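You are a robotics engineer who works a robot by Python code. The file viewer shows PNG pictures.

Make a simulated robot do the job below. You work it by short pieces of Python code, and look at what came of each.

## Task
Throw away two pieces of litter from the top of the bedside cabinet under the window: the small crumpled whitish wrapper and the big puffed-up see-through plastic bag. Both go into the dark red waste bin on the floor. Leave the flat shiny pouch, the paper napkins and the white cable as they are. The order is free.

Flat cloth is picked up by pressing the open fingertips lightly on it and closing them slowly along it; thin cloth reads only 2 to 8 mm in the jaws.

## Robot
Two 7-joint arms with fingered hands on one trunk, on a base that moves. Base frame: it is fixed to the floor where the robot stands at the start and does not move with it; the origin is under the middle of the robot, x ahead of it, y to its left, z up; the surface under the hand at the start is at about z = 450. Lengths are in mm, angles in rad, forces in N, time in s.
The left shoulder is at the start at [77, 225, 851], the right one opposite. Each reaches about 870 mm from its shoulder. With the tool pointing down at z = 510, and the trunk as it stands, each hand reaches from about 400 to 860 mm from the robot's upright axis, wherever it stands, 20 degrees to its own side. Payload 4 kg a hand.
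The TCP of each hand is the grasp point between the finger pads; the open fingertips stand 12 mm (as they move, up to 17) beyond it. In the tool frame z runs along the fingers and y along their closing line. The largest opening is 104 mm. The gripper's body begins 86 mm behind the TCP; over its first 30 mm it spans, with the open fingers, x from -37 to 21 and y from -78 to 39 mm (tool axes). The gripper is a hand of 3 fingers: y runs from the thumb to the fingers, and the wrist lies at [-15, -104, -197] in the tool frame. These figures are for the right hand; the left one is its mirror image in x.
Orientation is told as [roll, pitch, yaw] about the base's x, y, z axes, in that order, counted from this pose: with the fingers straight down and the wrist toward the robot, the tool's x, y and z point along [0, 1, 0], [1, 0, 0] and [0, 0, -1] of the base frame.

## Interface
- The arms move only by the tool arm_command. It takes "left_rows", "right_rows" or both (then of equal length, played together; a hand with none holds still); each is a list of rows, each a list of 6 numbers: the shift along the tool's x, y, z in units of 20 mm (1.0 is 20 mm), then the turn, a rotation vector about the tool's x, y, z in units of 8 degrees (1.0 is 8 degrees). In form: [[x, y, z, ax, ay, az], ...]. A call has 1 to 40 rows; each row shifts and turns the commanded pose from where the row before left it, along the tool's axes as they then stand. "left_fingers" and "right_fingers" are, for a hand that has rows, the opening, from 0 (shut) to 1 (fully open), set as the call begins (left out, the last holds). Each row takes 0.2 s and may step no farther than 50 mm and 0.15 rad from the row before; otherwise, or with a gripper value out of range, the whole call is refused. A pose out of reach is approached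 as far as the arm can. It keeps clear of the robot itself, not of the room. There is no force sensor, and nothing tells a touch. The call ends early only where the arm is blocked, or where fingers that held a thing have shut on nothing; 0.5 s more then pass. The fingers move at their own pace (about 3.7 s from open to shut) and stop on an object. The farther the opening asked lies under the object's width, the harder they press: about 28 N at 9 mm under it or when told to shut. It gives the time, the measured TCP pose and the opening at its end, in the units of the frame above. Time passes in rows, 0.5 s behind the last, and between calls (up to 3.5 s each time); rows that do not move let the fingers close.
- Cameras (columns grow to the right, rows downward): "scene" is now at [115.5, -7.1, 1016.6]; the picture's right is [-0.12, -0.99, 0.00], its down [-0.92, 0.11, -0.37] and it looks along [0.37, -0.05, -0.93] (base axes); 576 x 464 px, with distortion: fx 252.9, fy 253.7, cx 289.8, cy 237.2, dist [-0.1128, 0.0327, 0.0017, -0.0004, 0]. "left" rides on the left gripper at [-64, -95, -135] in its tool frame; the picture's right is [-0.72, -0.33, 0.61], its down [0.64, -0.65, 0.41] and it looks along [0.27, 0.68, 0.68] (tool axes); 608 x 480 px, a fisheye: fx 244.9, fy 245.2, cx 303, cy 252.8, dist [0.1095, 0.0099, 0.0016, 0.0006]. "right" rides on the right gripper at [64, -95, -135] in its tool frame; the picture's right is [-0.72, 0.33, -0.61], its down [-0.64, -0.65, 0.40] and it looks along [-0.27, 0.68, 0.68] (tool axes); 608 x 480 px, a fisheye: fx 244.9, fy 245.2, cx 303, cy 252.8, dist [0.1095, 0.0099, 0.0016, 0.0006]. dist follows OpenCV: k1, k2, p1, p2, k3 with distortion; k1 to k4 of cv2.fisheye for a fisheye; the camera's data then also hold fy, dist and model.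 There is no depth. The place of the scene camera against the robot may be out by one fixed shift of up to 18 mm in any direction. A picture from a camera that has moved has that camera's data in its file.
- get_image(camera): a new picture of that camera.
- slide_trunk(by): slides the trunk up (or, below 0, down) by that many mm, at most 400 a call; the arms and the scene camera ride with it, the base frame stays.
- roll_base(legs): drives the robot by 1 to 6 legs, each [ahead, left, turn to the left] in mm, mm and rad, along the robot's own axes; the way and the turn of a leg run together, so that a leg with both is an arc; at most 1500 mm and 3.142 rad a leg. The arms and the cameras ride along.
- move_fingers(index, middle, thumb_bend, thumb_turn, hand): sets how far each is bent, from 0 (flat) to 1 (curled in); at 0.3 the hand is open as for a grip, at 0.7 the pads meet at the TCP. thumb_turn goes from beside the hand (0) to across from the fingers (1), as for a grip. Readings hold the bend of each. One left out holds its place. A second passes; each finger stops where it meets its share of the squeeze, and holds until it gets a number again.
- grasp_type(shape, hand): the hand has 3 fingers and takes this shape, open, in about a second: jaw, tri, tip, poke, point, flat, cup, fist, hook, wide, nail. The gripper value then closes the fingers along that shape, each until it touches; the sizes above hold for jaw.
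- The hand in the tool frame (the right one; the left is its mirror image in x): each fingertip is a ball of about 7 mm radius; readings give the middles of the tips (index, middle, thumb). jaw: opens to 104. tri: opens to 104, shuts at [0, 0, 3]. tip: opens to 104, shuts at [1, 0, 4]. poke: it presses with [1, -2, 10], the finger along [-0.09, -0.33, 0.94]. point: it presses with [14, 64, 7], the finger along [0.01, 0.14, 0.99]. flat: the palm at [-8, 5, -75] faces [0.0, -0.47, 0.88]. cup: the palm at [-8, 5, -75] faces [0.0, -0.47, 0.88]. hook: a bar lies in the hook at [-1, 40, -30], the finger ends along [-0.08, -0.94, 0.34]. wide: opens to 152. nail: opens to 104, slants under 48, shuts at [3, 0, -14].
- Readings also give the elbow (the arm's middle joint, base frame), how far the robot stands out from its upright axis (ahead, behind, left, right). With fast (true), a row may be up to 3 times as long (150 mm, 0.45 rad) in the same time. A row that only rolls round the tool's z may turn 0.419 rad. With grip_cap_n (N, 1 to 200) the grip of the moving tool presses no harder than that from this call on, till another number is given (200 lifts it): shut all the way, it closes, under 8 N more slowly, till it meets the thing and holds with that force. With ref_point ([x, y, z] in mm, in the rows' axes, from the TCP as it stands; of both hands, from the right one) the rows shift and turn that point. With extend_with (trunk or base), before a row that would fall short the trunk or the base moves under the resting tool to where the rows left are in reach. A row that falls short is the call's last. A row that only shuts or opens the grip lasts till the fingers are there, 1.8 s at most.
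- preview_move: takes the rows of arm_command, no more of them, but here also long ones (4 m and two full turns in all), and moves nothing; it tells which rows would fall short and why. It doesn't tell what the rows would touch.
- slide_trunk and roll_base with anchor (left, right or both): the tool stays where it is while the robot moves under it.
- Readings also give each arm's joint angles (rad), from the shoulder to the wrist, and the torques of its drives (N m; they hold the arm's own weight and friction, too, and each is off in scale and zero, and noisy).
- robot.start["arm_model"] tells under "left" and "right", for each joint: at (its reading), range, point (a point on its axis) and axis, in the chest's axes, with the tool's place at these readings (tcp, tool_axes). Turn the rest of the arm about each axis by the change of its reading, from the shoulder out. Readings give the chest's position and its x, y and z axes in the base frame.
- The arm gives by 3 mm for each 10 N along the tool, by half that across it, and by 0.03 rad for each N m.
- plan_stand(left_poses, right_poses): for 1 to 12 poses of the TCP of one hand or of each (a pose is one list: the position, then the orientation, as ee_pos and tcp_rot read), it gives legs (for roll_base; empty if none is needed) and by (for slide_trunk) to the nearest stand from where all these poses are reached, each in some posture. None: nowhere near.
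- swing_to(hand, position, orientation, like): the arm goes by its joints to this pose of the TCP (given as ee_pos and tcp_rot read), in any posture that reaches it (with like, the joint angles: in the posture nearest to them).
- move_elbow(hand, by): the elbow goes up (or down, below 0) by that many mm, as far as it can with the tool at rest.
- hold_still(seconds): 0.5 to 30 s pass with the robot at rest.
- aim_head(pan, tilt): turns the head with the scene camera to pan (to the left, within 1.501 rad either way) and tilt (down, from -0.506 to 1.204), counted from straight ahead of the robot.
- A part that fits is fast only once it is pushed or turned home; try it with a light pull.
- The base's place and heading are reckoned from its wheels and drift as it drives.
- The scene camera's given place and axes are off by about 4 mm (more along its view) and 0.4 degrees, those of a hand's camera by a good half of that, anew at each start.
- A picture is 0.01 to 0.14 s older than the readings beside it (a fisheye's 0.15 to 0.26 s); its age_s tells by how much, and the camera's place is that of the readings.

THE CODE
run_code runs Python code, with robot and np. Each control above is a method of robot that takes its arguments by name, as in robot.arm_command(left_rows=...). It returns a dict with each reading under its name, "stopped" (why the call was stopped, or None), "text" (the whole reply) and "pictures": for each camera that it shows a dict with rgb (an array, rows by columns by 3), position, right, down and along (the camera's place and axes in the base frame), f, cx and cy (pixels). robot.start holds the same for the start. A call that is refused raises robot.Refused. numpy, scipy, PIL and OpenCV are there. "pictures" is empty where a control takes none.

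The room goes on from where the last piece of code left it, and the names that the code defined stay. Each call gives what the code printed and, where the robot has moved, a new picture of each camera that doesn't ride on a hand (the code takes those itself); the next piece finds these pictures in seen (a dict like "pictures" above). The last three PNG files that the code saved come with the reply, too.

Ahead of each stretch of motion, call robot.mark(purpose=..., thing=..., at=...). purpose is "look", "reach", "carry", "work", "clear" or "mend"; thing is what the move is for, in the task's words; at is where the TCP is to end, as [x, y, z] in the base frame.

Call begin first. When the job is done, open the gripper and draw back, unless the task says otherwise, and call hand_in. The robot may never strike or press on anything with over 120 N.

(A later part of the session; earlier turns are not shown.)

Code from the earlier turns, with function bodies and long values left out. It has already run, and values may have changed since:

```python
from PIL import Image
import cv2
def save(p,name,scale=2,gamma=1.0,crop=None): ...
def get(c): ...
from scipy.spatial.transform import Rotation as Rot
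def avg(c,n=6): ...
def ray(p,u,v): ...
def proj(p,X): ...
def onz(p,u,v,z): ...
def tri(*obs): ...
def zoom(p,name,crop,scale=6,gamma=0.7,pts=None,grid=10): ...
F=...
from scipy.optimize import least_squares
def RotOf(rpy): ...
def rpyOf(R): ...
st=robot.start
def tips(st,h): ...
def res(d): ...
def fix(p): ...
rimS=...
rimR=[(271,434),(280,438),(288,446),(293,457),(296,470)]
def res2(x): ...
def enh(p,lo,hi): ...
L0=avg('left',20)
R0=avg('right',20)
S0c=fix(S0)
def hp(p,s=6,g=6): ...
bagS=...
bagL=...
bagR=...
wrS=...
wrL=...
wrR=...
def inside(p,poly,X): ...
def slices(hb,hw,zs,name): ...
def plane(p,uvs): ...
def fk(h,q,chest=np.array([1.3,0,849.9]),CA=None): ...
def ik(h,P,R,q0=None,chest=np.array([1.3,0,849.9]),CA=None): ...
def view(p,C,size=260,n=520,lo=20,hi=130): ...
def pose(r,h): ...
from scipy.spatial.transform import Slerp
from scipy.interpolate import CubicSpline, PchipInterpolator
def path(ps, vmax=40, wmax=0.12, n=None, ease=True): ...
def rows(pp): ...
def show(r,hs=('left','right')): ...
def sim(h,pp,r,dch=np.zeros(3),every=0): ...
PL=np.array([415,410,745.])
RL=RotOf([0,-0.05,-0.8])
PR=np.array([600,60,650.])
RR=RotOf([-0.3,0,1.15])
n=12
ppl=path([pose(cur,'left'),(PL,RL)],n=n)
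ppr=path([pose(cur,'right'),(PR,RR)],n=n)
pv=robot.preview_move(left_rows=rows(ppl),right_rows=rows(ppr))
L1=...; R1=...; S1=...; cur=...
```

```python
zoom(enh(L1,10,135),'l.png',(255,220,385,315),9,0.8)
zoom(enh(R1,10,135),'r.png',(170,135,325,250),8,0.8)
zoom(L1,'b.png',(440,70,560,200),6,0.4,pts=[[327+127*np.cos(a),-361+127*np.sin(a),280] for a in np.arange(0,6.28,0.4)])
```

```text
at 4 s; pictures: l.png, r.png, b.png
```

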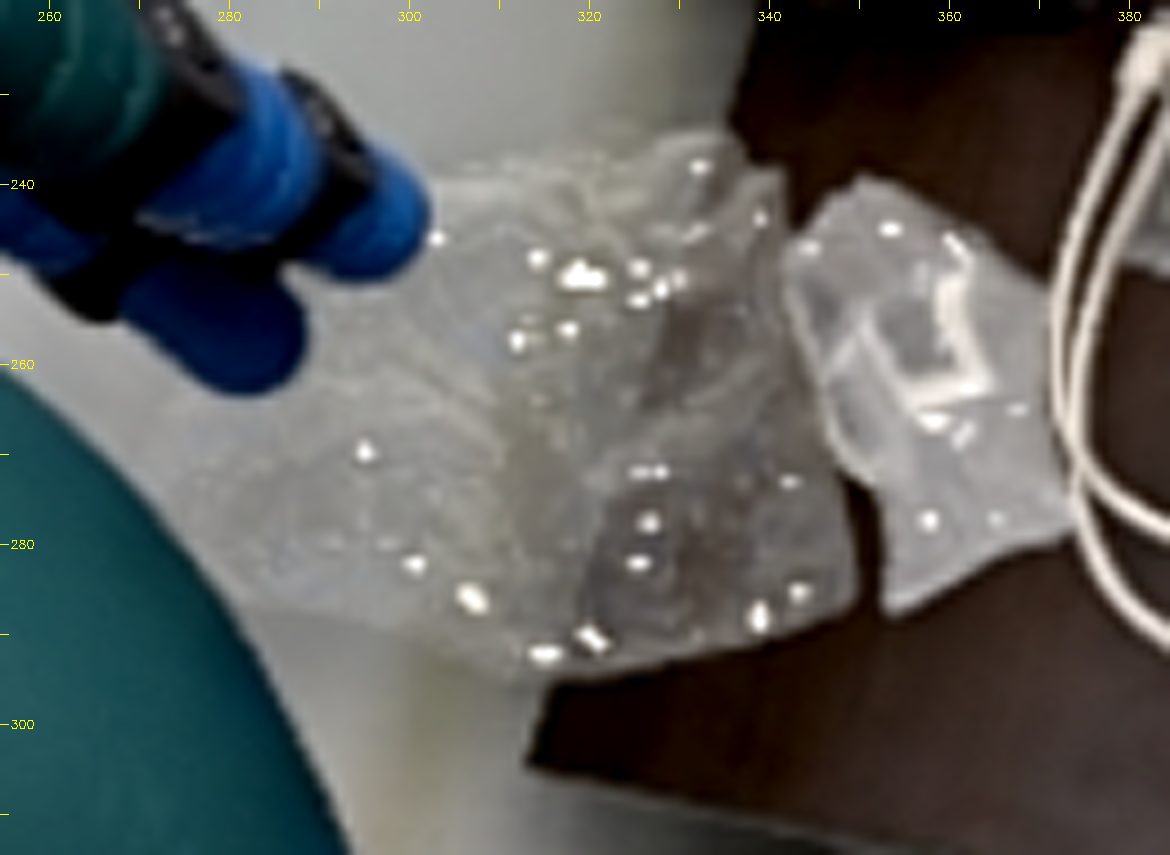

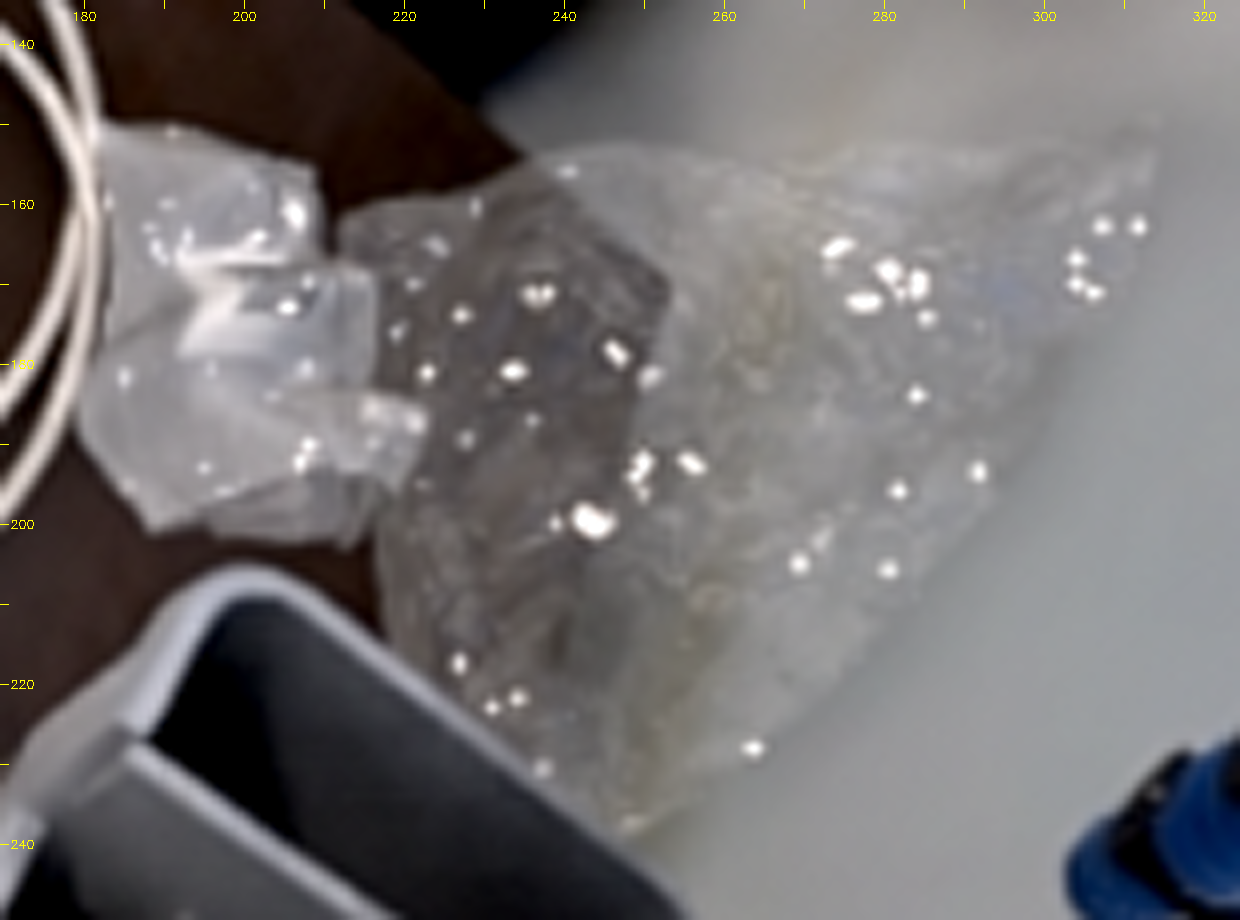

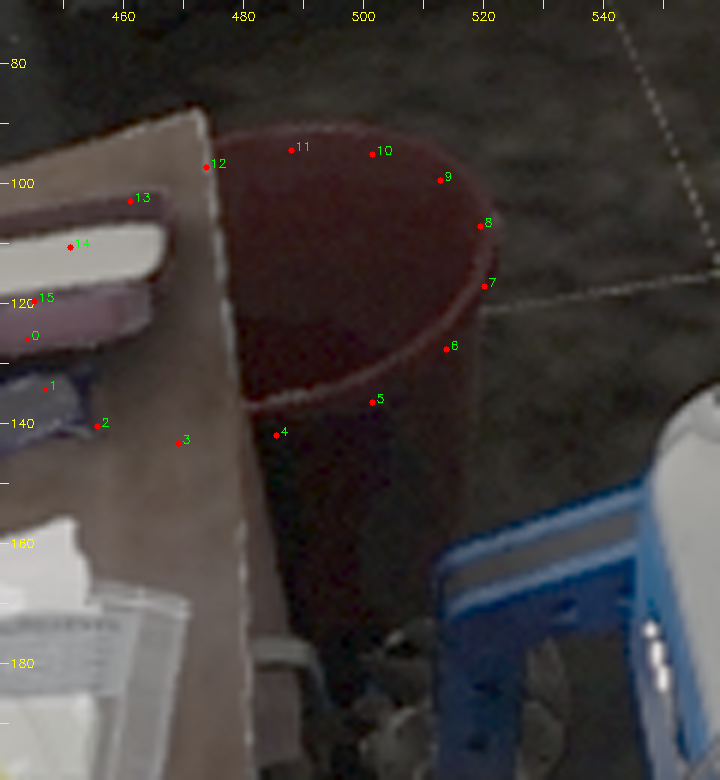

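```python
def ortho(p,z,x0=320,x1=700,y0=-280,y1=380,res=1.0,gamma=0.6):
    xs=np.arange(x1,x0,-res);ys=np.arange(y1,y0,-res)
    X=np.stack([*np.meshgrid(xs,ys,indexing='ij'),np.full((len(xs),len(ys)),z)],-1)
    uv=proj(p,X.reshape(-1,3)).reshape(len(xs),len(ys),2).astype(np.float32)
    im=cv2.remap(p['rgb'].astype(np.float32),uv[...,0],uv[...,1],cv2.INTER_CUBIC)
    return (255*np.clip(im/255,0,1)**gamma).astype(np.uint8)
V={'S':S1,'L0':L0,'R0':R0,'L1':L1,'R1':R1}
O={k:ortho(p,462) for k,p in V.items()}
Image.fromarray(np.vstack([np.hstack([O['S'],O['L0']]),np.hstack([O['R0'],O['L1']]),np.hstack([O['R1'],np.mean(list(O.values()),0).astype(np.uint8)])])).save('o.png')
print({k:p['position'] for k,p in V.items()})
```

```text
{'S': array([ 116.30671832,    2.70986178, 1005.9508755 ]), 'L0': array([354.3, 197.6, 814.3]), 'R0': array([410.6, -14.9, 831.7]), 'L1': array([297.5, 436.6, 879. ]), 'R1': array([469.1,  15.4, 762.2])}
at 4 s; pictures: o.png
```

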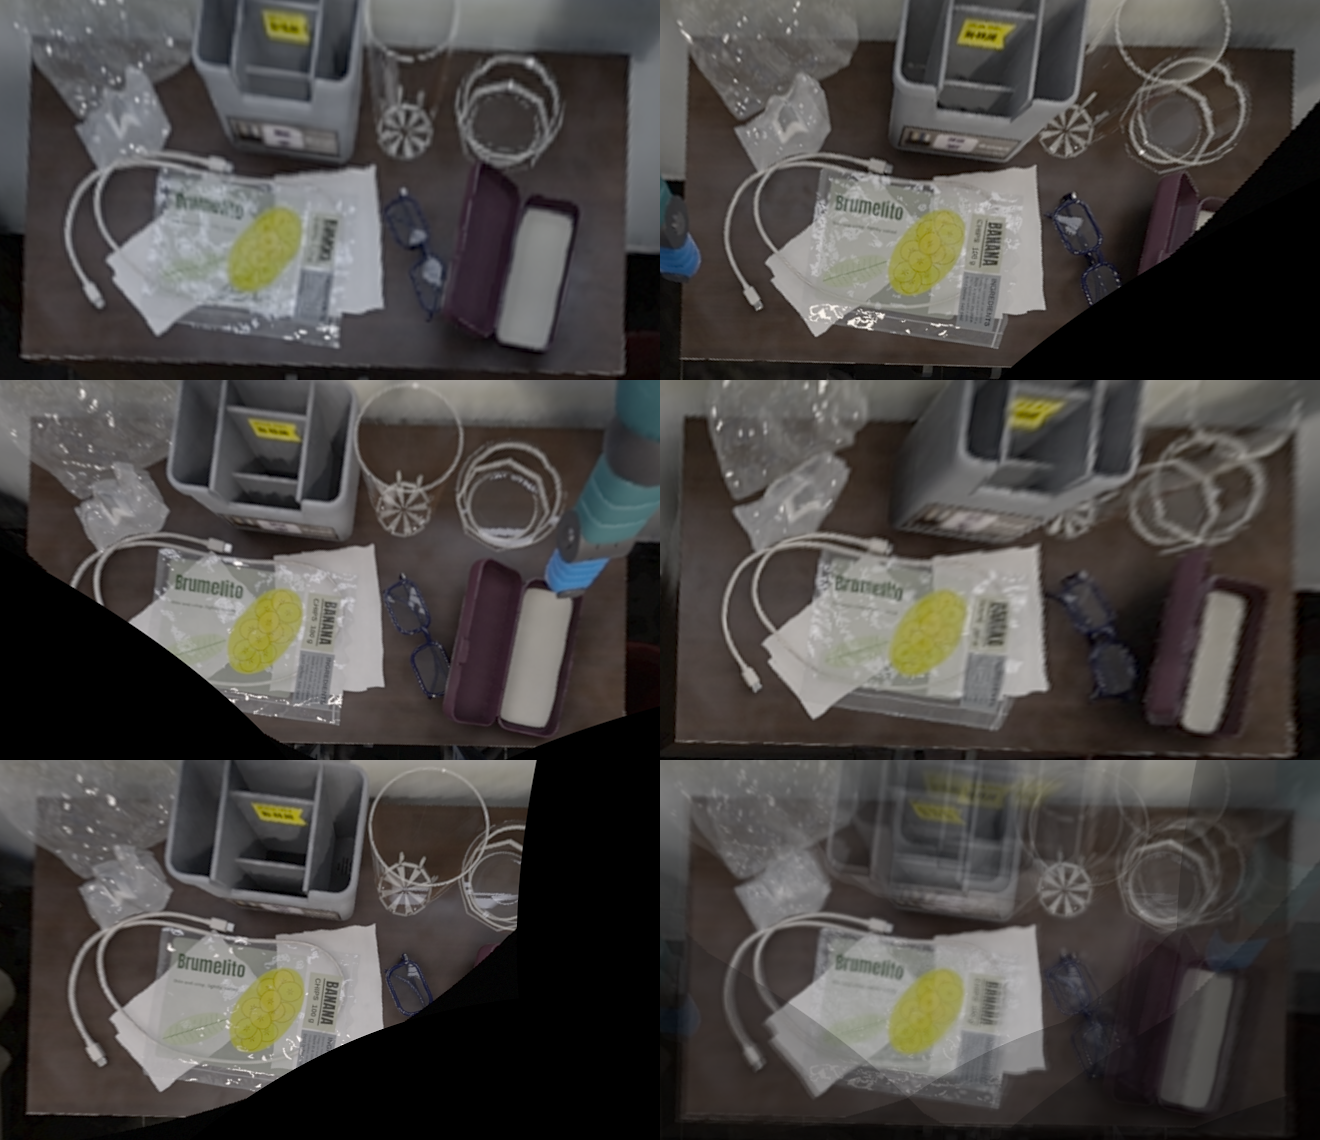

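```python
feat={'plug1':(93,297),'plug2':(221,166),'napBR':(376,168),'napFR':(385,310),'napF':(156,334),'napL':(106,263),'Bru':(185,205),'lito':(232,212),'BAN':(333,240),'pouchFR':(338,346),'cabFL':(21,358),'cabBL':(29,36),'cabBR':(627,57),'cabFR':(625,372),'yelT':(281,212),'yelB':(248,290),'cross':(108,170),'star':(406,132),'wL':(75,130)}
og={k:cv2.GaussianBlur(np.pad(v,((40,40),(40,40),(0,0)),mode='edge').astype(np.float32),(0,0),1.2) for k,v in O.items()}
obs={}
for f,(u,v) in feat.items():
    ref='S' if f in('cabBR','cabFR') else 'L0';h=12
    T=og[ref][v+40-h:v+40+h+1,u+40-h:u+40+h+1];obs[f]={}
    for k in V:
        W=og[k][v+40-h-13:v+40+h+14,u+40-h-13:u+40+h+14]
        m=cv2.matchTemplate(W,T,cv2.TM_CCOEFF_NORMED);m=cv2.resize(m,None,fx=8,fy=8,interpolation=cv2.INTER_CUBIC)
        _,s,_,l=cv2.minMaxLoc(m);du,dv=(np.array(l)+.5)/8-.5-13
        if s>0.8 and max(abs(du),abs(dv))<12.5 and O[k][v,u].sum()>40:
            obs[f][k]=proj(V[k],[700-v-dv,380-u-du,462])[0]
    print(f,list(obs[f]),tri(*[(V[k],*o) for k,o in obs[f].items()]) if len(obs[f])>1 else '')
obs={f:o for f,o in obs.items() if len(o)>1}
obs['screw']={'S':(31,146),'L0':(197.5,348.5),'L1':(263.3,417.7),'R1':(291.3,59.2)}
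names=list(obs);X0=np.array([tri(*[(V[k],*o) for k,o in obs[f].items()])[0] for f in names])
def adj(p,m,e=np.zeros(6)):
    A=np.array([p['right'],p['down'],p['along']]).T;d=m+e
    A2=A@Rot.from_rotvec(d[3:]).as_matrix();q=dict(p);q['position']=p['position']+A@d[:3];q['right'],q['down'],q['along']=A2.T;return q
keys=list(V)
def unpack(x):
    M={'S':x[0:6],'L':x[6:12],'R':x[12:18]};E={k:x[18+6*i:24+6*i] for i,k in enumerate(keys)};return M,E,x[48:].reshape(-1,3)
def resb(x):
    M,E,X=unpack(x);r=[]
    for k in keys:
        p=adj(V[k],M[k[0]],E[k]);idx=[i for i,f in enumerate(names) if k in obs[f]]
        r+=list(((proj(p,X[idx])-np.array([obs[names[i]][k] for i in idx]))/0.4).ravel())
        r+=list(E[k]/np.array([1,1,1,.003,.003,.003]))
    r+=list(M['S']/np.array([8,8,8,.006,.006,.006]))
    for c in 'LR': r+=list(M[c]/np.array([2,2,3,.004,.004,.004]))
    return np.array(r)
sb=least_squares(resb,np.r_[np.zeros(48),X0.ravel()],loss='soft_l1',x_scale='jac');M,E,X=unpack(sb.x)
np.set_printoptions(suppress=True,precision=4,linewidth=160)
print(M,E,np.sqrt(np.mean(sb.fun**2)))
for f,x in zip(names,X): print(f,x.round(1))
LM=dict(zip(names,X))
VA={k:adj(V[k],M[k[0]],E[k]) for k in keys}
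```

```text
plug1 ['S', 'L0', 'L1', 'R1'] (array([404.9, 287.4, 459.6]), [2.3, 1.3, 1.9, 1.2])
plug2 ['S', 'L0', 'R0', 'L1', 'R1'] (array([534.8, 157.6, 460.6]), [1.6, 0.9, 1.4, 0.5, 0.5])
napBR ['S', 'L0', 'R0', 'L1', 'R1'] (array([531.9,   4.9, 464. ]), [0.9, 1.0, 1.1, 1.0, 1.4])
napFR ['S', 'L0', 'R0', 'L1'] (array([390.2,  -3.8, 464.4]), [0.5, 0.5, 2.8, 2.4])
napF ['S', 'L0', 'L1', 'R1'] (array([367.3, 224.2, 456.7]), [2.3, 1.1, 2.9, 2.2])
napL ['S', 'L0', 'L1', 'R1'] (array([439.1, 274.6, 457.6]), [2.6, 1.1, 1.9, 1.1])
Bru ['S', 'L0', 'R0', 'L1', 'R1'] (array([495.7, 194.3, 462.4]), [1.3, 1.1, 1.0, 1.1, 1.4])
lito ['S', 'L0', 'R0', 'L1', 'R1'] (array([489.3, 147.6, 461.3]), [0.6, 1.0, 1.0, 0.8, 1.6])
BAN ['S', 'L0', 'R0', 'L1', 'R1'] (array([457.6,  50.6, 465.8]), [9.0, 2.1, 2.7, 3.7, 3.3])
pouchFR ['S', 'L0', 'R0', 'L1'] (array([354.5,  42.6, 463.2]), [0.9, 0.5, 3.1, 3.1])
cabFL ['S', 'L0', 'L1'] (array([342.3, 361.3, 457.3]), [3.0, 0.5, 2.7])
cabBL ['L0'] 
cabBR ['S', 'L0', 'L1'] (array([ 635.2, -242.6,  469.4]), [0.9, 4.9, 5.0])
cabFR ['S', 'L1'] (array([ 325. , -241.4,  469.8]), [0.1, 0.1])
yelT ['S', 'L0', 'R0', 'L1', 'R1'] (array([488.8,  96.8, 460.9]), [0.8, 1.7, 0.2, 1.5, 1.0])
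yelB ['S', 'L0', 'R0', 'L1', 'R1'] (array([411.3, 131.9, 462.6]), [2.4, 1.4, 0.4, 2.1, 2.4])
cross ['S', 'L0', 'R0', 'L1', 'R1'] (array([530.5, 271.8, 461.7]), [0.9, 0.2, 1.0, 0.7, 1.5])
star ['L0', 'R0'] (array([567.5, -24.7, 464.2]), [0.7, 0.7])
wL ['S', 'L0', 'R0', 'L1', 'R1'] (array([572.5, 305.7, 459.3]), [1.6, 0.9, 1.7, 0.9, 1.9])
{'S': array([ 2.7298,  1.9663, -6.1865, -0.0021, -0.0004, -0.0025]), 'L': array([ 0.7033,  0.6446,  2.6496, -0.0034, -0.002 ,  0.0037]), 'R': array([ 0.9993, -0.7365, -1.3434, -0.0022,  0.0015, -0.001 ])} {'S': array([ 0.0404,  0.0298, -0.0767, -0.0005, -0.0001, -0.0006]), 'L0': array([-0.1884, -0.3048, -0.2575,  0.001 , -0.0014,  0.0006]), 'R0': array([ 0.1551,  0.0279, -0.0192, -0.0026,  0.001 ,  0.0002]), 'L1': array([ 0.3749,  0.4968,  0.5325, -0.0039,  0.0003,  0.001 ]), 'R1': array([ 0.0704, -0.2049, -0.1179,  0.0009, -0.0002, -0.0008])} 1.0970109957251135
plug1 [405.  291.1 455.6]
plug2 [537.3 160.4 454.1]
napBR [535.7   4.2 453.8]
napFR [391.6  -4.8 454.3]
napF [367.3 227.4 451.7]
napL [439.4 278.2 453.2]
Bru [497.2 197.4 456.6]
lito [490.9 150.1 454.7]
BAN [460.4  50.8 461.3]
pouchFR [355.1  42.6 454.2]
cabFL [342.5 365.7 451.6]
cabBR [ 649.3 -253.   453.9]
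cabFR [ 329.  -253.9  451. ]
yelT [490.5  98.7 453.3]
yelB [411.8 133.9 455.7]
cross [532.2 275.2 456.9]
star [572.6 -26.9 453. ]
wL [574.7 309.6 454.6]
screw [602.9 586.3 564.9]
at 4 s; pictures: none, as the robot has not moved
```

```python
Sa=adj(S0c,M['S'],E['S']);L0a,R0a,L1a,R1a=[VA[k] for k in ('L0','R0','L1','R1')]
rimL=[(476,93.5),(490,90.5),(505,92),(516,97.5),(522,106),(521,114),(514,124),(503,131),(492,135.5),(482,137.5)]
def res2(x):
    return [np.linalg.norm(onz(p,*u,x[2])[:2]-x[:2])-x[3] for p,us in ((Sa,rimS),(R0a,rimR),(L1a,rimL)) for u in us]
s2=least_squares(res2,[330,-400,280,120]);print('bin',s2.x,s2.fun.round(1))
bagL1=[(245,262),(270,240),(303,239),(312,237),(324,236),(329,234),(336,234),(341,238),(342,247),(347,260),(348,273),(350,286),(345,289),(331,293),(318,296),(310,296),(299,290),(280,287),(245,283)]
bagR1=[(211,163),(216,159),(228,158),(237,154),(248,152),(268,154),(281,152),(297,152),(314,148),(315,160),(310,172),(302,181),(295,196),(280,213),(266,228),(252,239),(243,244),(228,232),(218,214),(216,200),(213,185)]
wrL1=[(342,247),(350,239),(355,240),(363,246),(371,252),(372,266),(374,279),(365,282),(353,288),(352,275),(347,270),(345,260)]
wrR1=[(180,150),(193,150),(209,155),(210,167),(216,168),(217,183),(222,184),(223,189),(219,197),(213,203),(196,201),(188,201),(179,187),(182,175)]
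G=np.stack(np.meshgrid(np.arange(500,740,2.),np.arange(150,390,2.),np.arange(453,640,4.),indexing='ij'),-1).reshape(-1,3)
hb=inside(Sa,bagS,G)&inside(L0a,bagL,G)&inside(R0a,bagR,G)&inside(L1a,bagL1,G)&inside(R1a,bagR1,G)
hw=inside(Sa,wrS,G)&inside(L0a,wrL,G)&inside(R0a,wrR,G)&inside(L1a,wrL1,G)&inside(R1a,wrR1,G)
slices(hb,hw,[457,469,481,493,509,525,541,557,577],'h.png')
print('tip',tri((Sa,127,102),(R0a,96,48),(R1a,313,152)))
for k,(s,l,r) in F.items(): print(k,tri((Sa,*s),(L0a,*l),(R0a,*r)))
print('caddy FL',tri((Sa,203,143),(L0a,399,213),(R0a,98,180),(R1a,199,206)),'BL',tri((Sa,208,117),(L0a,374,176),(R0a,153,155),(R1a,257,254)))
pl=[plane(L0a,[(141,186),(160,157),(195,107),(240,58),(306,0)]),plane(R0a,[(260,0),(310,48),(370,105),(425,172),(460,218)]),plane(Sa,[(50,9),(100,6),(170,0)]),plane(R1a,[(419,82),(440,130),(458,180),(468,218),(501,470)]),plane(L1a,[(200,193),(230,142),(260,95),(280,63)])]
for y in (-100,100,300):
    A=np.array([[q[0][0],q[0][2]] for q in pl]);B=np.array([q[1]-q[0][1]*y for q in pl]);print('sill',y,np.linalg.lstsq(A,B,rcond=None)[:2])
print('wall', onz(Sa,400,195,0),onz(Sa,450,191,0))
pl=[plane(Sa,[(371,185),(420,182),(465,180),(125,205),(133,204)]),plane(R0a,[(299,380),(335,402),(372,423)]),plane(L1a,[(374,328),(368,360),(363,390),(416,92)])]
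for y in (-500,300):
    A=np.array([[q[0][0],q[0][2]] for q in pl]);B=np.array([q[1]-q[0][1]*y for q in pl]);print('skirt',y,np.linalg.lstsq(A,B,rcond=None)[:2])
print('curtain',tri((VA['S'],54,35),(R1a,411,81)),tri((VA['S'],35,76),(R1a,373,29)))
```

```text
bin [ 324.1863 -366.5772  278.5494  126.6091] [ 0.2  0.6  0.6 -0.6 -1.2 -0.3  0.   2.1  2.3  1.6  3.3  4.6  2.6  0.8 -2.2  1.5  3.1  1.7  1.8 -4.  -1.4 -2.6 -2.4  0.6 -0.2 -0.9 -3.6 -3.5 -4.4]
tip (array([686.7, 341.9, 586.4]), [0.8, 2.1, 1.4])
plug (array([534.7, 152.6, 455.7]), [0.4, 0.3, 0.7])
wL (array([575.6, 310.1, 454.4]), [1.1, 1.1, 0.6])
wR (array([573. , 212.8, 455.9]), [0.6, 0.1, 0.6])
m1 (array([554.5, 257.7, 470.1]), [1.1, 1.0, 0.8])
m2 (array([558.2, 233.3, 480. ]), [0.8, 0.4, 0.6])
wT (array([597.2, 237.8, 498.2]), [2.0, 2.2, 0.3])
wT2 (array([578.2, 262.1, 495. ]), [0.5, 1.9, 1.4])
cabBL (array([669.9, 356.4, 452.9]), [1.0, 0.8, 0.3])
pouch (array([530.7, 221.3, 461.5]), [2.5, 2.2, 0.6])
nap (array([537.9,   4.2, 452.5]), [1.3, 0.5, 1.6])
nap2 (array([392.6,  -3.7, 455.8]), [0.7, 0.3, 0.5])
cross (array([529.5, 273.4, 462.6]), [3.8, 3.0, 1.2])
caddy FL (array([556.9, 156.8, 545.3]), [1.8, 2.6, 1.7, 1.3]) BL (array([644.2, 143.5, 545.7]), [2.1, 1.0, 2.3, 3.5])
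sill -100 (array([692.4878, 779.7785]), array([6.7228]))
sill 100 (array([689.5345, 779.8699]), array([11.2291]))
sill 300 (array([686.5811, 779.9614]), array([34.5047]))
wall [ 657.5772 -591.0822    0.    ] [ 655.4031 -854.3168   -0.    ]
skirt -500 (array([661.2437, 104.4702]), array([6.5523]))
skirt 300 (array([660.8865, 138.2943]), array([22.7551]))
curtain (array([657.2, 366.5, 762.2]), [5.3, 5.3]) (array([579.2, 398. , 743.7]), [6.1, 6.1])
at 4 s; pictures: h.png
```

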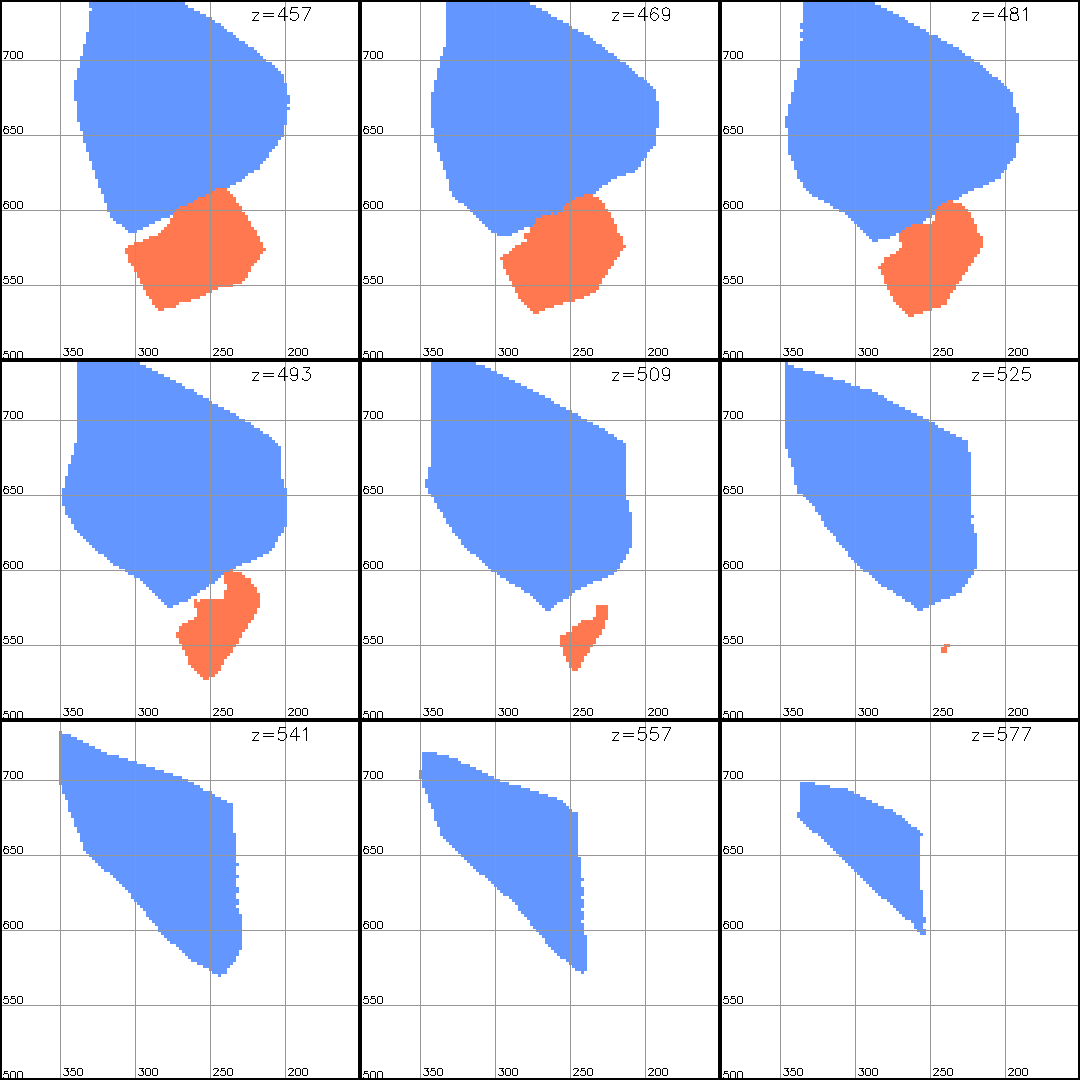

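```python
robot.mark(purpose='reach',thing='the big puffed-up see-through plastic bag',at=[598,190,651])
cur=robot.roll_base(legs=[[0,130,0]]);show(cur)
if cur['stopped'] is None:
    cur=robot.grasp_type(shape='wide',hand='right');show(cur,['right'])
def shots(ns=12,nh=8):
    return adj(fix(avg('scene',ns)),M['S']),adj(avg('left',nh),M['L']),adj(avg('right',nh),M['R'])
S2,L2,R2=shots()
save(S2,'s.png',2,0.6);save(L2,'l.png',2,0.7);save(R2,'r.png',2,0.7)
```

```text
stopped None t 5.5 base [1.1, 128.5, 0.004] chest [1.5, 131.1, 850.1] out [644.0, 307.0, 591.0, 370.0]
left [411.0, 540.7, 747.0] [-0.002, -0.05, -0.796] w 103.9 bend [0.3, 0.3, 0.3, 0.97] elbow [101.3, 648.1, 727.0] q [0.045, 1.119, 0.618, 1.991, 1.707, -1.71, -0.431] tips [[-5.4, 58.3, 3.7], [10.6, 59.4, 4.2], [0.2, -58.6, 2.2]]
right [597.2, 191.7, 652.0] [-0.303, 0.002, 1.159] w 103.9 bend [0.3, 0.3, 0.3, 0.97] elbow [383.9, -169.5, 765.4] q [1.136, 0.522, -0.894, 1.682, 0.944, -1.223, -0.012] tips [[5.6, 57.8, 2.7], [-10.5, 59.0, 3.7], [0.1, -58.5, 2.2]]
stopped None t 6.4 base [1.2, 128.2, 0.004] chest [1.9, 130.2, 850.0] out [649.0, 307.0, 591.0, 370.0]
right [597.8, 191.3, 651.5] [-0.303, 0.002, 1.159] w 150.0 bend [0.15, 0.17, 0.0, 1.0] elbow [384.5, -169.9, 762.4] q [1.136, 0.522, -0.894, 1.682, 0.944, -1.223, -0.012] tips [[6.6, 82.1, -13.2], [-11.2, 81.0, -10.8], [-0.5, -82.8, -13.8]]
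at 6 s; pictures: scene, s.png, l.png, r.png
```

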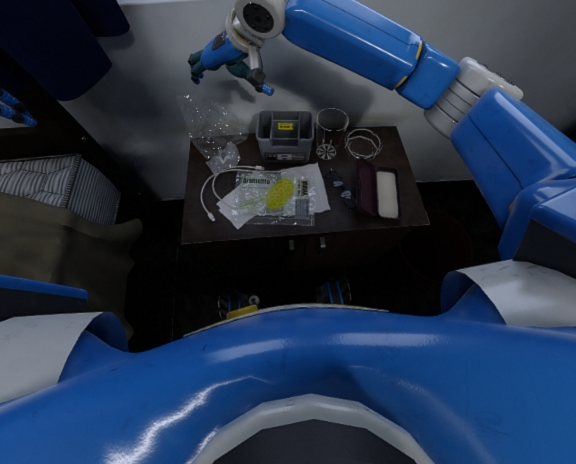

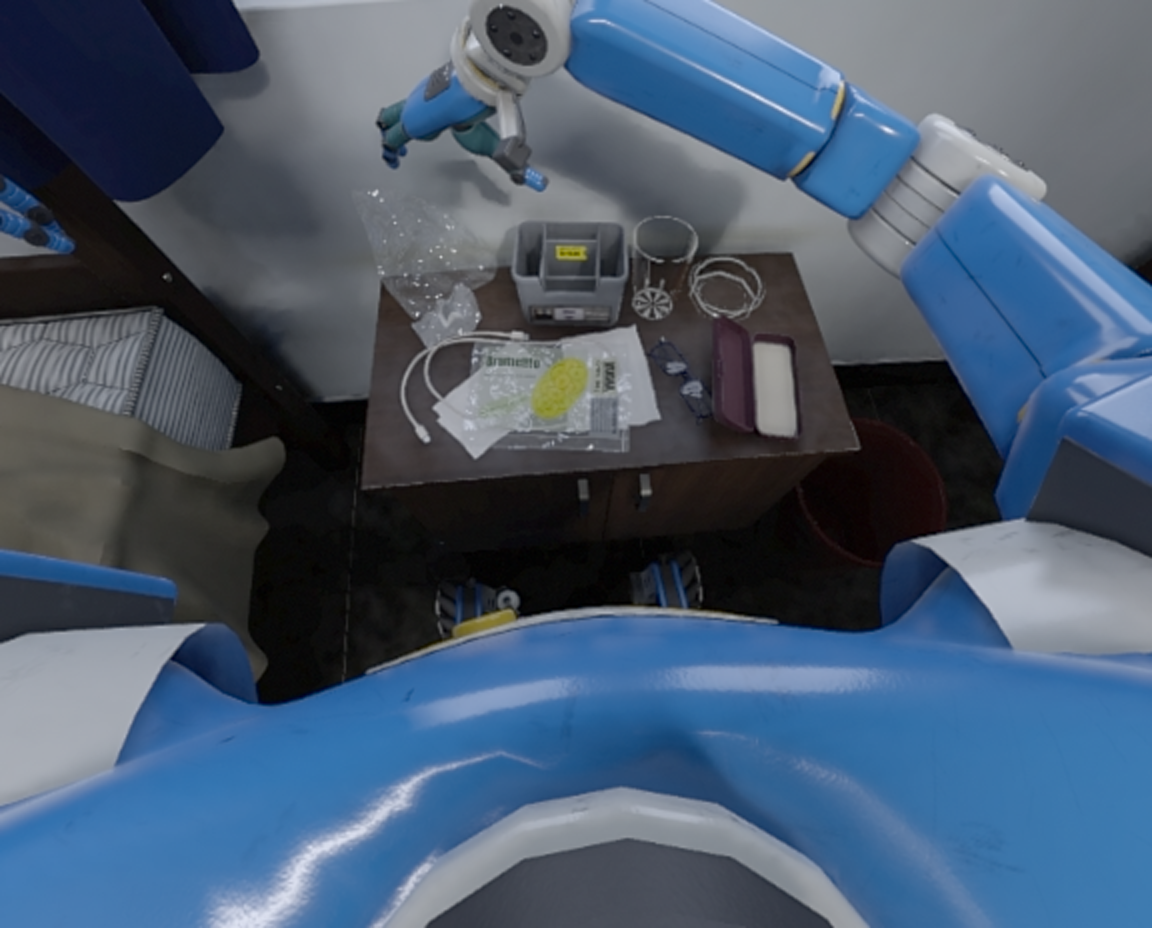

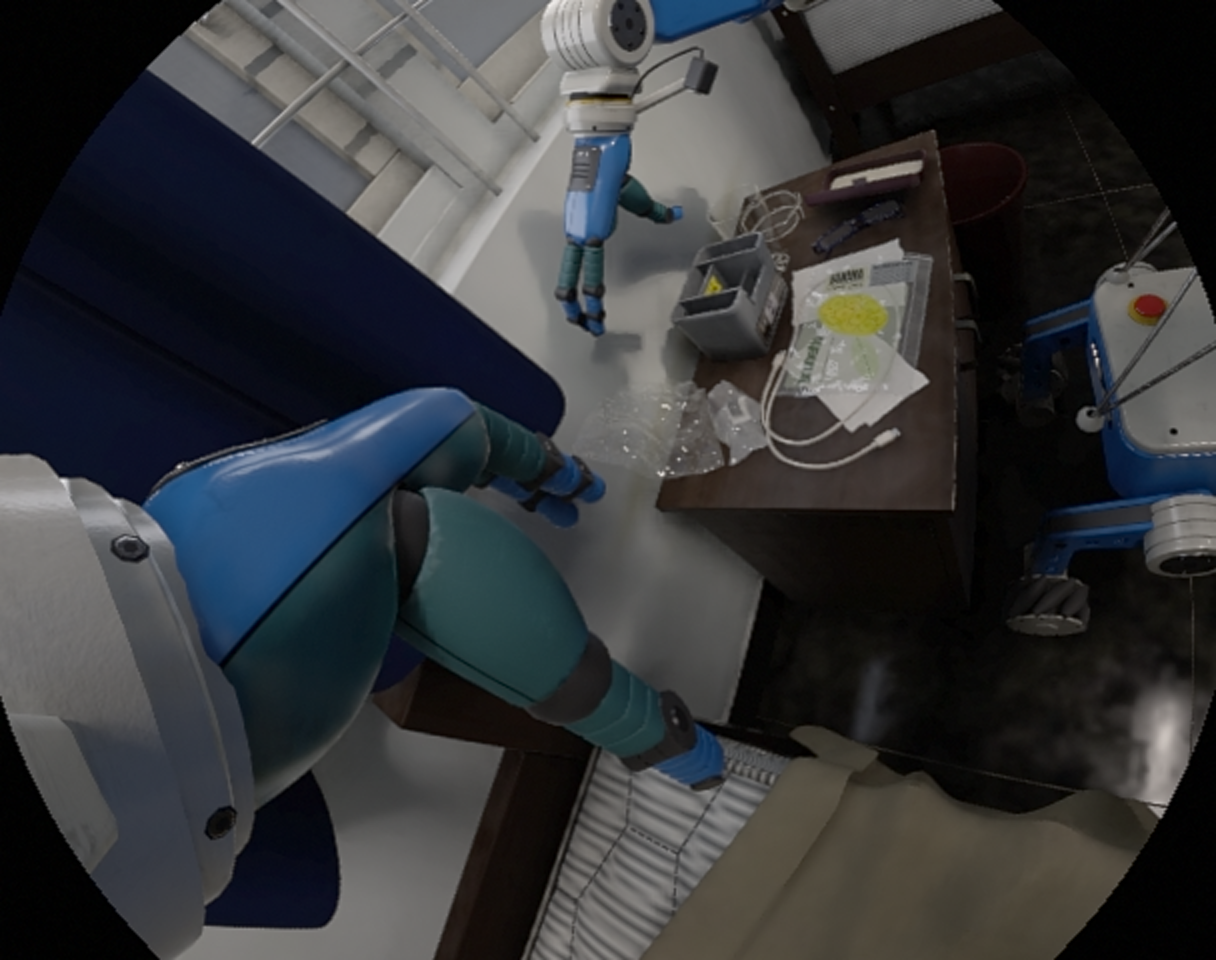

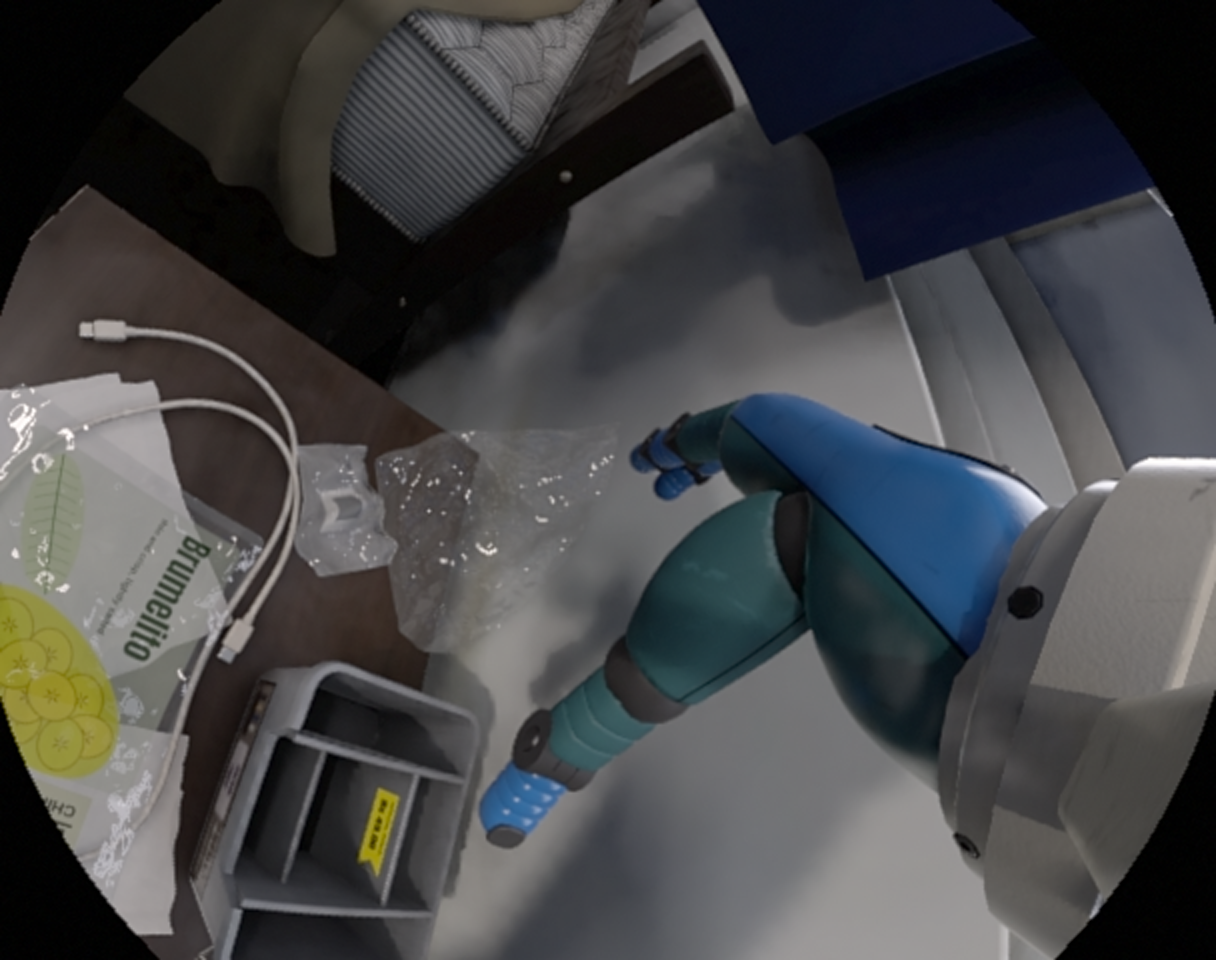

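```python
REF=L0a
def patch(p,X,h):
    g=np.arange(-h,h+1.);Xs=np.stack([X[0]-g[:,None]+0*g[None,:],X[1]-g[None,:]+0*g[:,None],np.full((len(g),len(g)),X[2])],-1)
    uv=proj(p,Xs.reshape(-1,3)).reshape(len(g),len(g),2).astype(np.float32)
    return cv2.GaussianBlur(cv2.remap((255*(p['rgb']/255)**.6).astype(np.float32),uv[...,0],uv[...,1],cv2.INTER_CUBIC),(0,0),1.2)
def match(p,skip=('screw','cabBR','cabFR','BAN','star'),thr=0.85):
    o={}
    for f,X in LM.items():
        if f in skip: continue
        m=cv2.matchTemplate(patch(p,X,26),patch(REF,X,12),cv2.TM_CCOEFF_NORMED);m=cv2.resize(m,None,fx=8,fy=8,interpolation=cv2.INTER_CUBIC)
        _,s,_,l=cv2.minMaxLoc(m);du,dv=(np.array(l)+.5)/8-.5-14
        if s>thr and max(abs(du),abs(dv))<13.5: o[f]=np.array([-dv,-du,0])
    return o
def reg(p,verbose=True,**k):
    o=match(p,**k)
    if verbose: print({f:d[:2].round(1).tolist() for f,d in o.items()})
    if len(o)<2: return p
    X=np.array([LM[f] for f in o]);U=proj(p,X+np.array(list(o.values())))
    s=least_squares(lambda e:np.r_[((proj(adj(p,e),X)-U)/.4).ravel(),e/np.array([3,3,3,.004,.004,.004])],np.zeros(6),loss='soft_l1',x_scale='jac')
    q=adj(p,s.x)
    if verbose: print('  shift',(q['position']-p['position']).round(1),s.x[3:])
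    return q
S2a,L2a,R2a=reg(S2),reg(L2),reg(R2)
zoom(enh(L2,10,135),'l.png',(270,80,400,250),6,0.8)
zoom(enh(R2,10,135),'r.png',(135,200,320,340),6,0.8)
zoom(enh(S2,10,135),'s.png',(165,70,275,185),8,0.8)
```

```text
{'plug1': [0.7, -0.6], 'plug2': [0.4, -0.6], 'napBR': [0.6, 0.3], 'napFR': [0.3, 0.4], 'napF': [0.9, -0.2], 'napL': [0.6, -0.2], 'Bru': [0.7, -0.7], 'lito': [0.6, -0.2], 'pouchFR': [0.1, 0.8], 'cabFL': [1.2, -1.1], 'yelT': [0.6, -2.6], 'yelB': [1.6, 0.4], 'cross': [-1.6, 0.7], 'wL': [0.3, -0.4]}
  shift [-1.  -0.3  1.4] [-0.0005 -0.0004 -0.0005]
{'plug1': [-0.6, -0.8], 'plug2': [-0.8, -3.6], 'napBR': [-0.3, -2.7], 'napFR': [-1.3, -2.7], 'napF': [-1.4, -1.3], 'napL': [-1.3, -0.6], 'Bru': [-0.8, -1.6], 'lito': [-0.6, -1.6], 'pouchFR': [-1.3, -2.3], 'cabFL': [-1.3, -1.3], 'yelT': [-1.6, -4.4], 'yelB': [0.2, -2.2], 'cross': [-0.4, -2.3], 'wL': [-1.6, -1.3]}
  shift [ 1.  -0.  -0.1] [-0.0021 -0.0002  0.0008]
{'plug1': [-0.7, -1.3], 'plug2': [-1.7, -1.2], 'napBR': [-0.2, -0.8], 'napF': [12.3, 8.3], 'napL': [-0.8, -1.3], 'Bru': [-0.6, -1.2], 'lito': [-0.6, -1.1], 'cabFL': [0.3, -2.2], 'yelT': [-2.2, -4.4], 'cross': [-0.7, -1.4], 'wL': [-2.1, -1.6]}
  shift [0.6 0.  0.6] [0.0022 0.0015 0.0017]
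at 6 s; pictures: l.png, r.png, s.png
```

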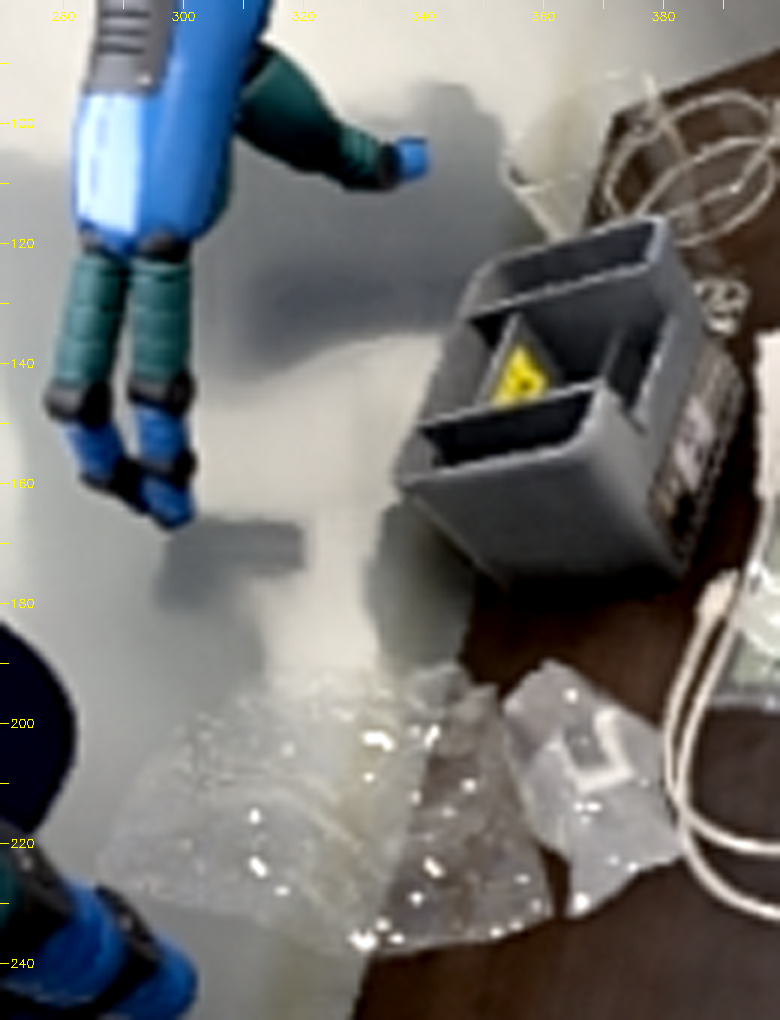

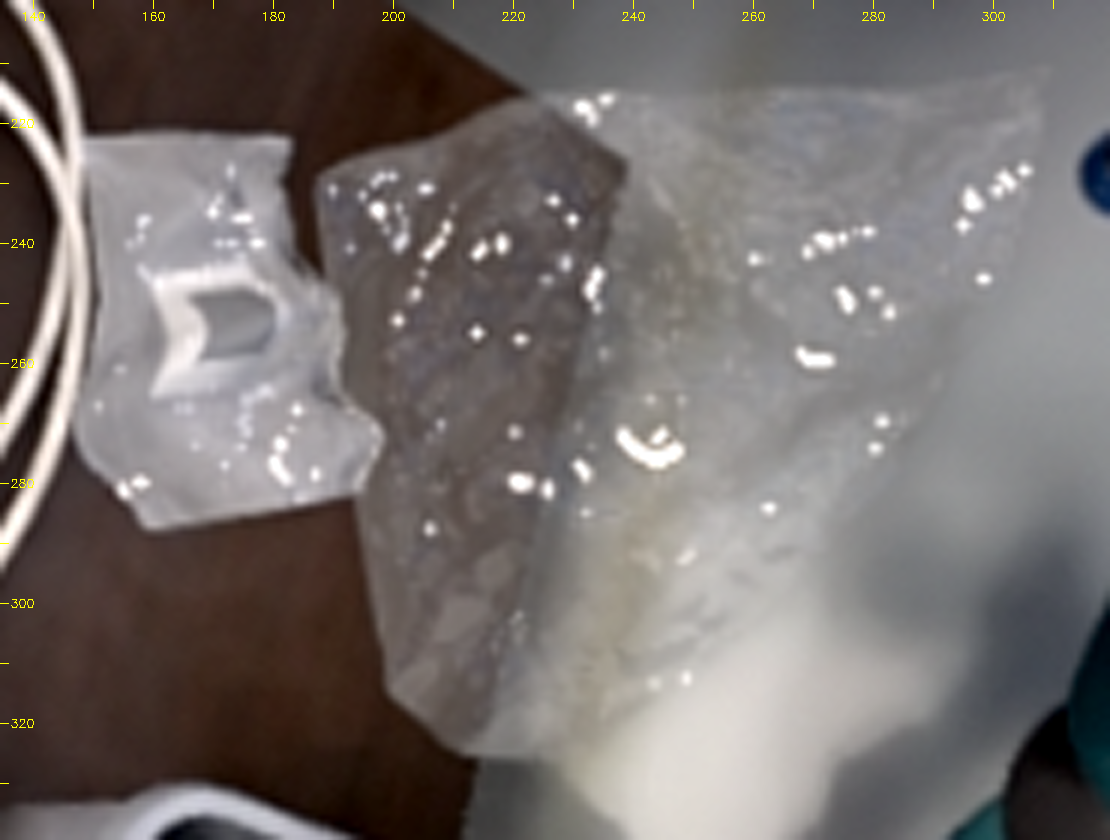

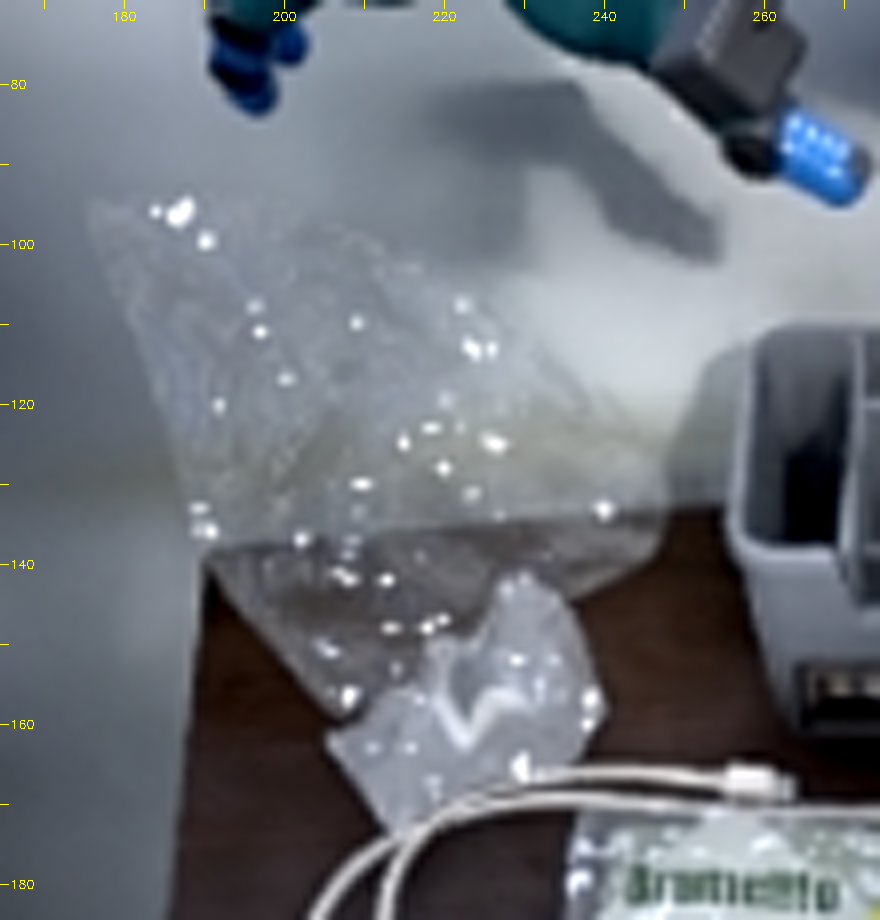

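```python
print('wall',tri((S2a,254,102.5),(L2a,320,174)),tri((S2a,236.5,80),(L2a,297,167)),tri((S2a,254,97),(L2a,319.5,167)))
print('bag R corner',tri((R2a,199,315),(L2a,351.5,194),(S2a,246,139),(L0a,374,228),(L1a,341,238.5)))
print('bag F corner',tri((R2a,187,229),(L2a,361,232),(L0a,342,287),(L1a,350,287)))
print('bag tip',tri((R2a,309,211),(S2a,175,95),(L2a,286,224),(R1a,314,149)))
bagL2=[(284,226),(289,214),(295,204),(303,196),(314,191),(330,190),(345,189),(352,194),(353,201),(358,216),(362,232),(352,236),(331,239),(322,237),(310,232),(296,230)]
bagR2=[(187,229),(194,225),(206,222),(222,215),(240,215),(262,214),(290,214),(310,210),(308,230),(301,249),(293,260),(287,273),(272,295),(251,314),(235,324),(226,327),(211,325),(199,315),(194,284),(190,256)]
bagS2=[(175,94),(190,93.5),(201,95),(218,102),(228,109),(240,119),(248,128),(248,136),(246,140),(236,145),(222,155),(209,162),(205,158),(190,140),(187,130),(183,116),(178,104)]
wrR2=[(147,222),(166,221),(183,222),(182,232),(184,241),(191,248),(192,265),(199,272),(194,282),(159,288),(147,273),(150,252)]
wrL2=[(353,197),(361,189),(367,191),(380,198),(380,211),(384,222),(375,225),(370,230),(364,232),(364,223),(358,216)]
hb2=hb&inside(L2a,bagL2,G)&inside(R2a,bagR2,G)&inside(S2a,bagS2,G)
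hw2=hw&inside(L2a,wrL2,G)&inside(R2a,wrR2,G)
slices(hb2,hw2,[457,469,481,493,509,525,541,557,577],'h.png')
# hand joints in tool frame
P,R=pose(cur,'right')
def tl(x): return (R.T@(x[0]-P)).round(),x[1]
print('thumb tip',tl(tri((R2,254,408),(L2,338,106),(S2,269,91))))
print('thumb joint',tl(tri((R2,275,374),(L2,333,107),(S2,259,87))))
print('camera body',tl(tri((L2,351,37),(S2,256,77))))
zoom(S2,'s.png',(170,0,300,110),8,0.7)
Image.fromarray(np.hstack([view(p,(640,270,510),size=220,lo=25,hi=135) for p in (L2a,L0a,R2a)])).save('v.png')
```

```text
wall (array([705.4, 159.7, 524.8]), [0.4, 0.4]) (array([709.3, 195.2, 596.8]), [2.3, 2.3]) (array([693.3, 157.2, 548.4]), [2.5, 2.5])
bag R corner (array([635.5, 194.9, 461.3]), [0.9, 0.5, 1.4, 1.0, 0.9])
bag F corner (array([587.6, 306.8, 450.2]), [1.0, 1.0, 1.4, 1.4])
bag tip (array([689.9, 353.1, 584.9]), [1.1, 0.4, 0.0, 0.9])
thumb tip (array([ -1., -78., -11.]), [1.6, 1.7, 2.2])
thumb joint (array([  3., -61., -25.]), [1.8, 1.8, 2.1])
camera body (array([  68., -105., -148.]), [0.4, 0.4])
at 6 s; pictures: h.png, s.png, v.png
```

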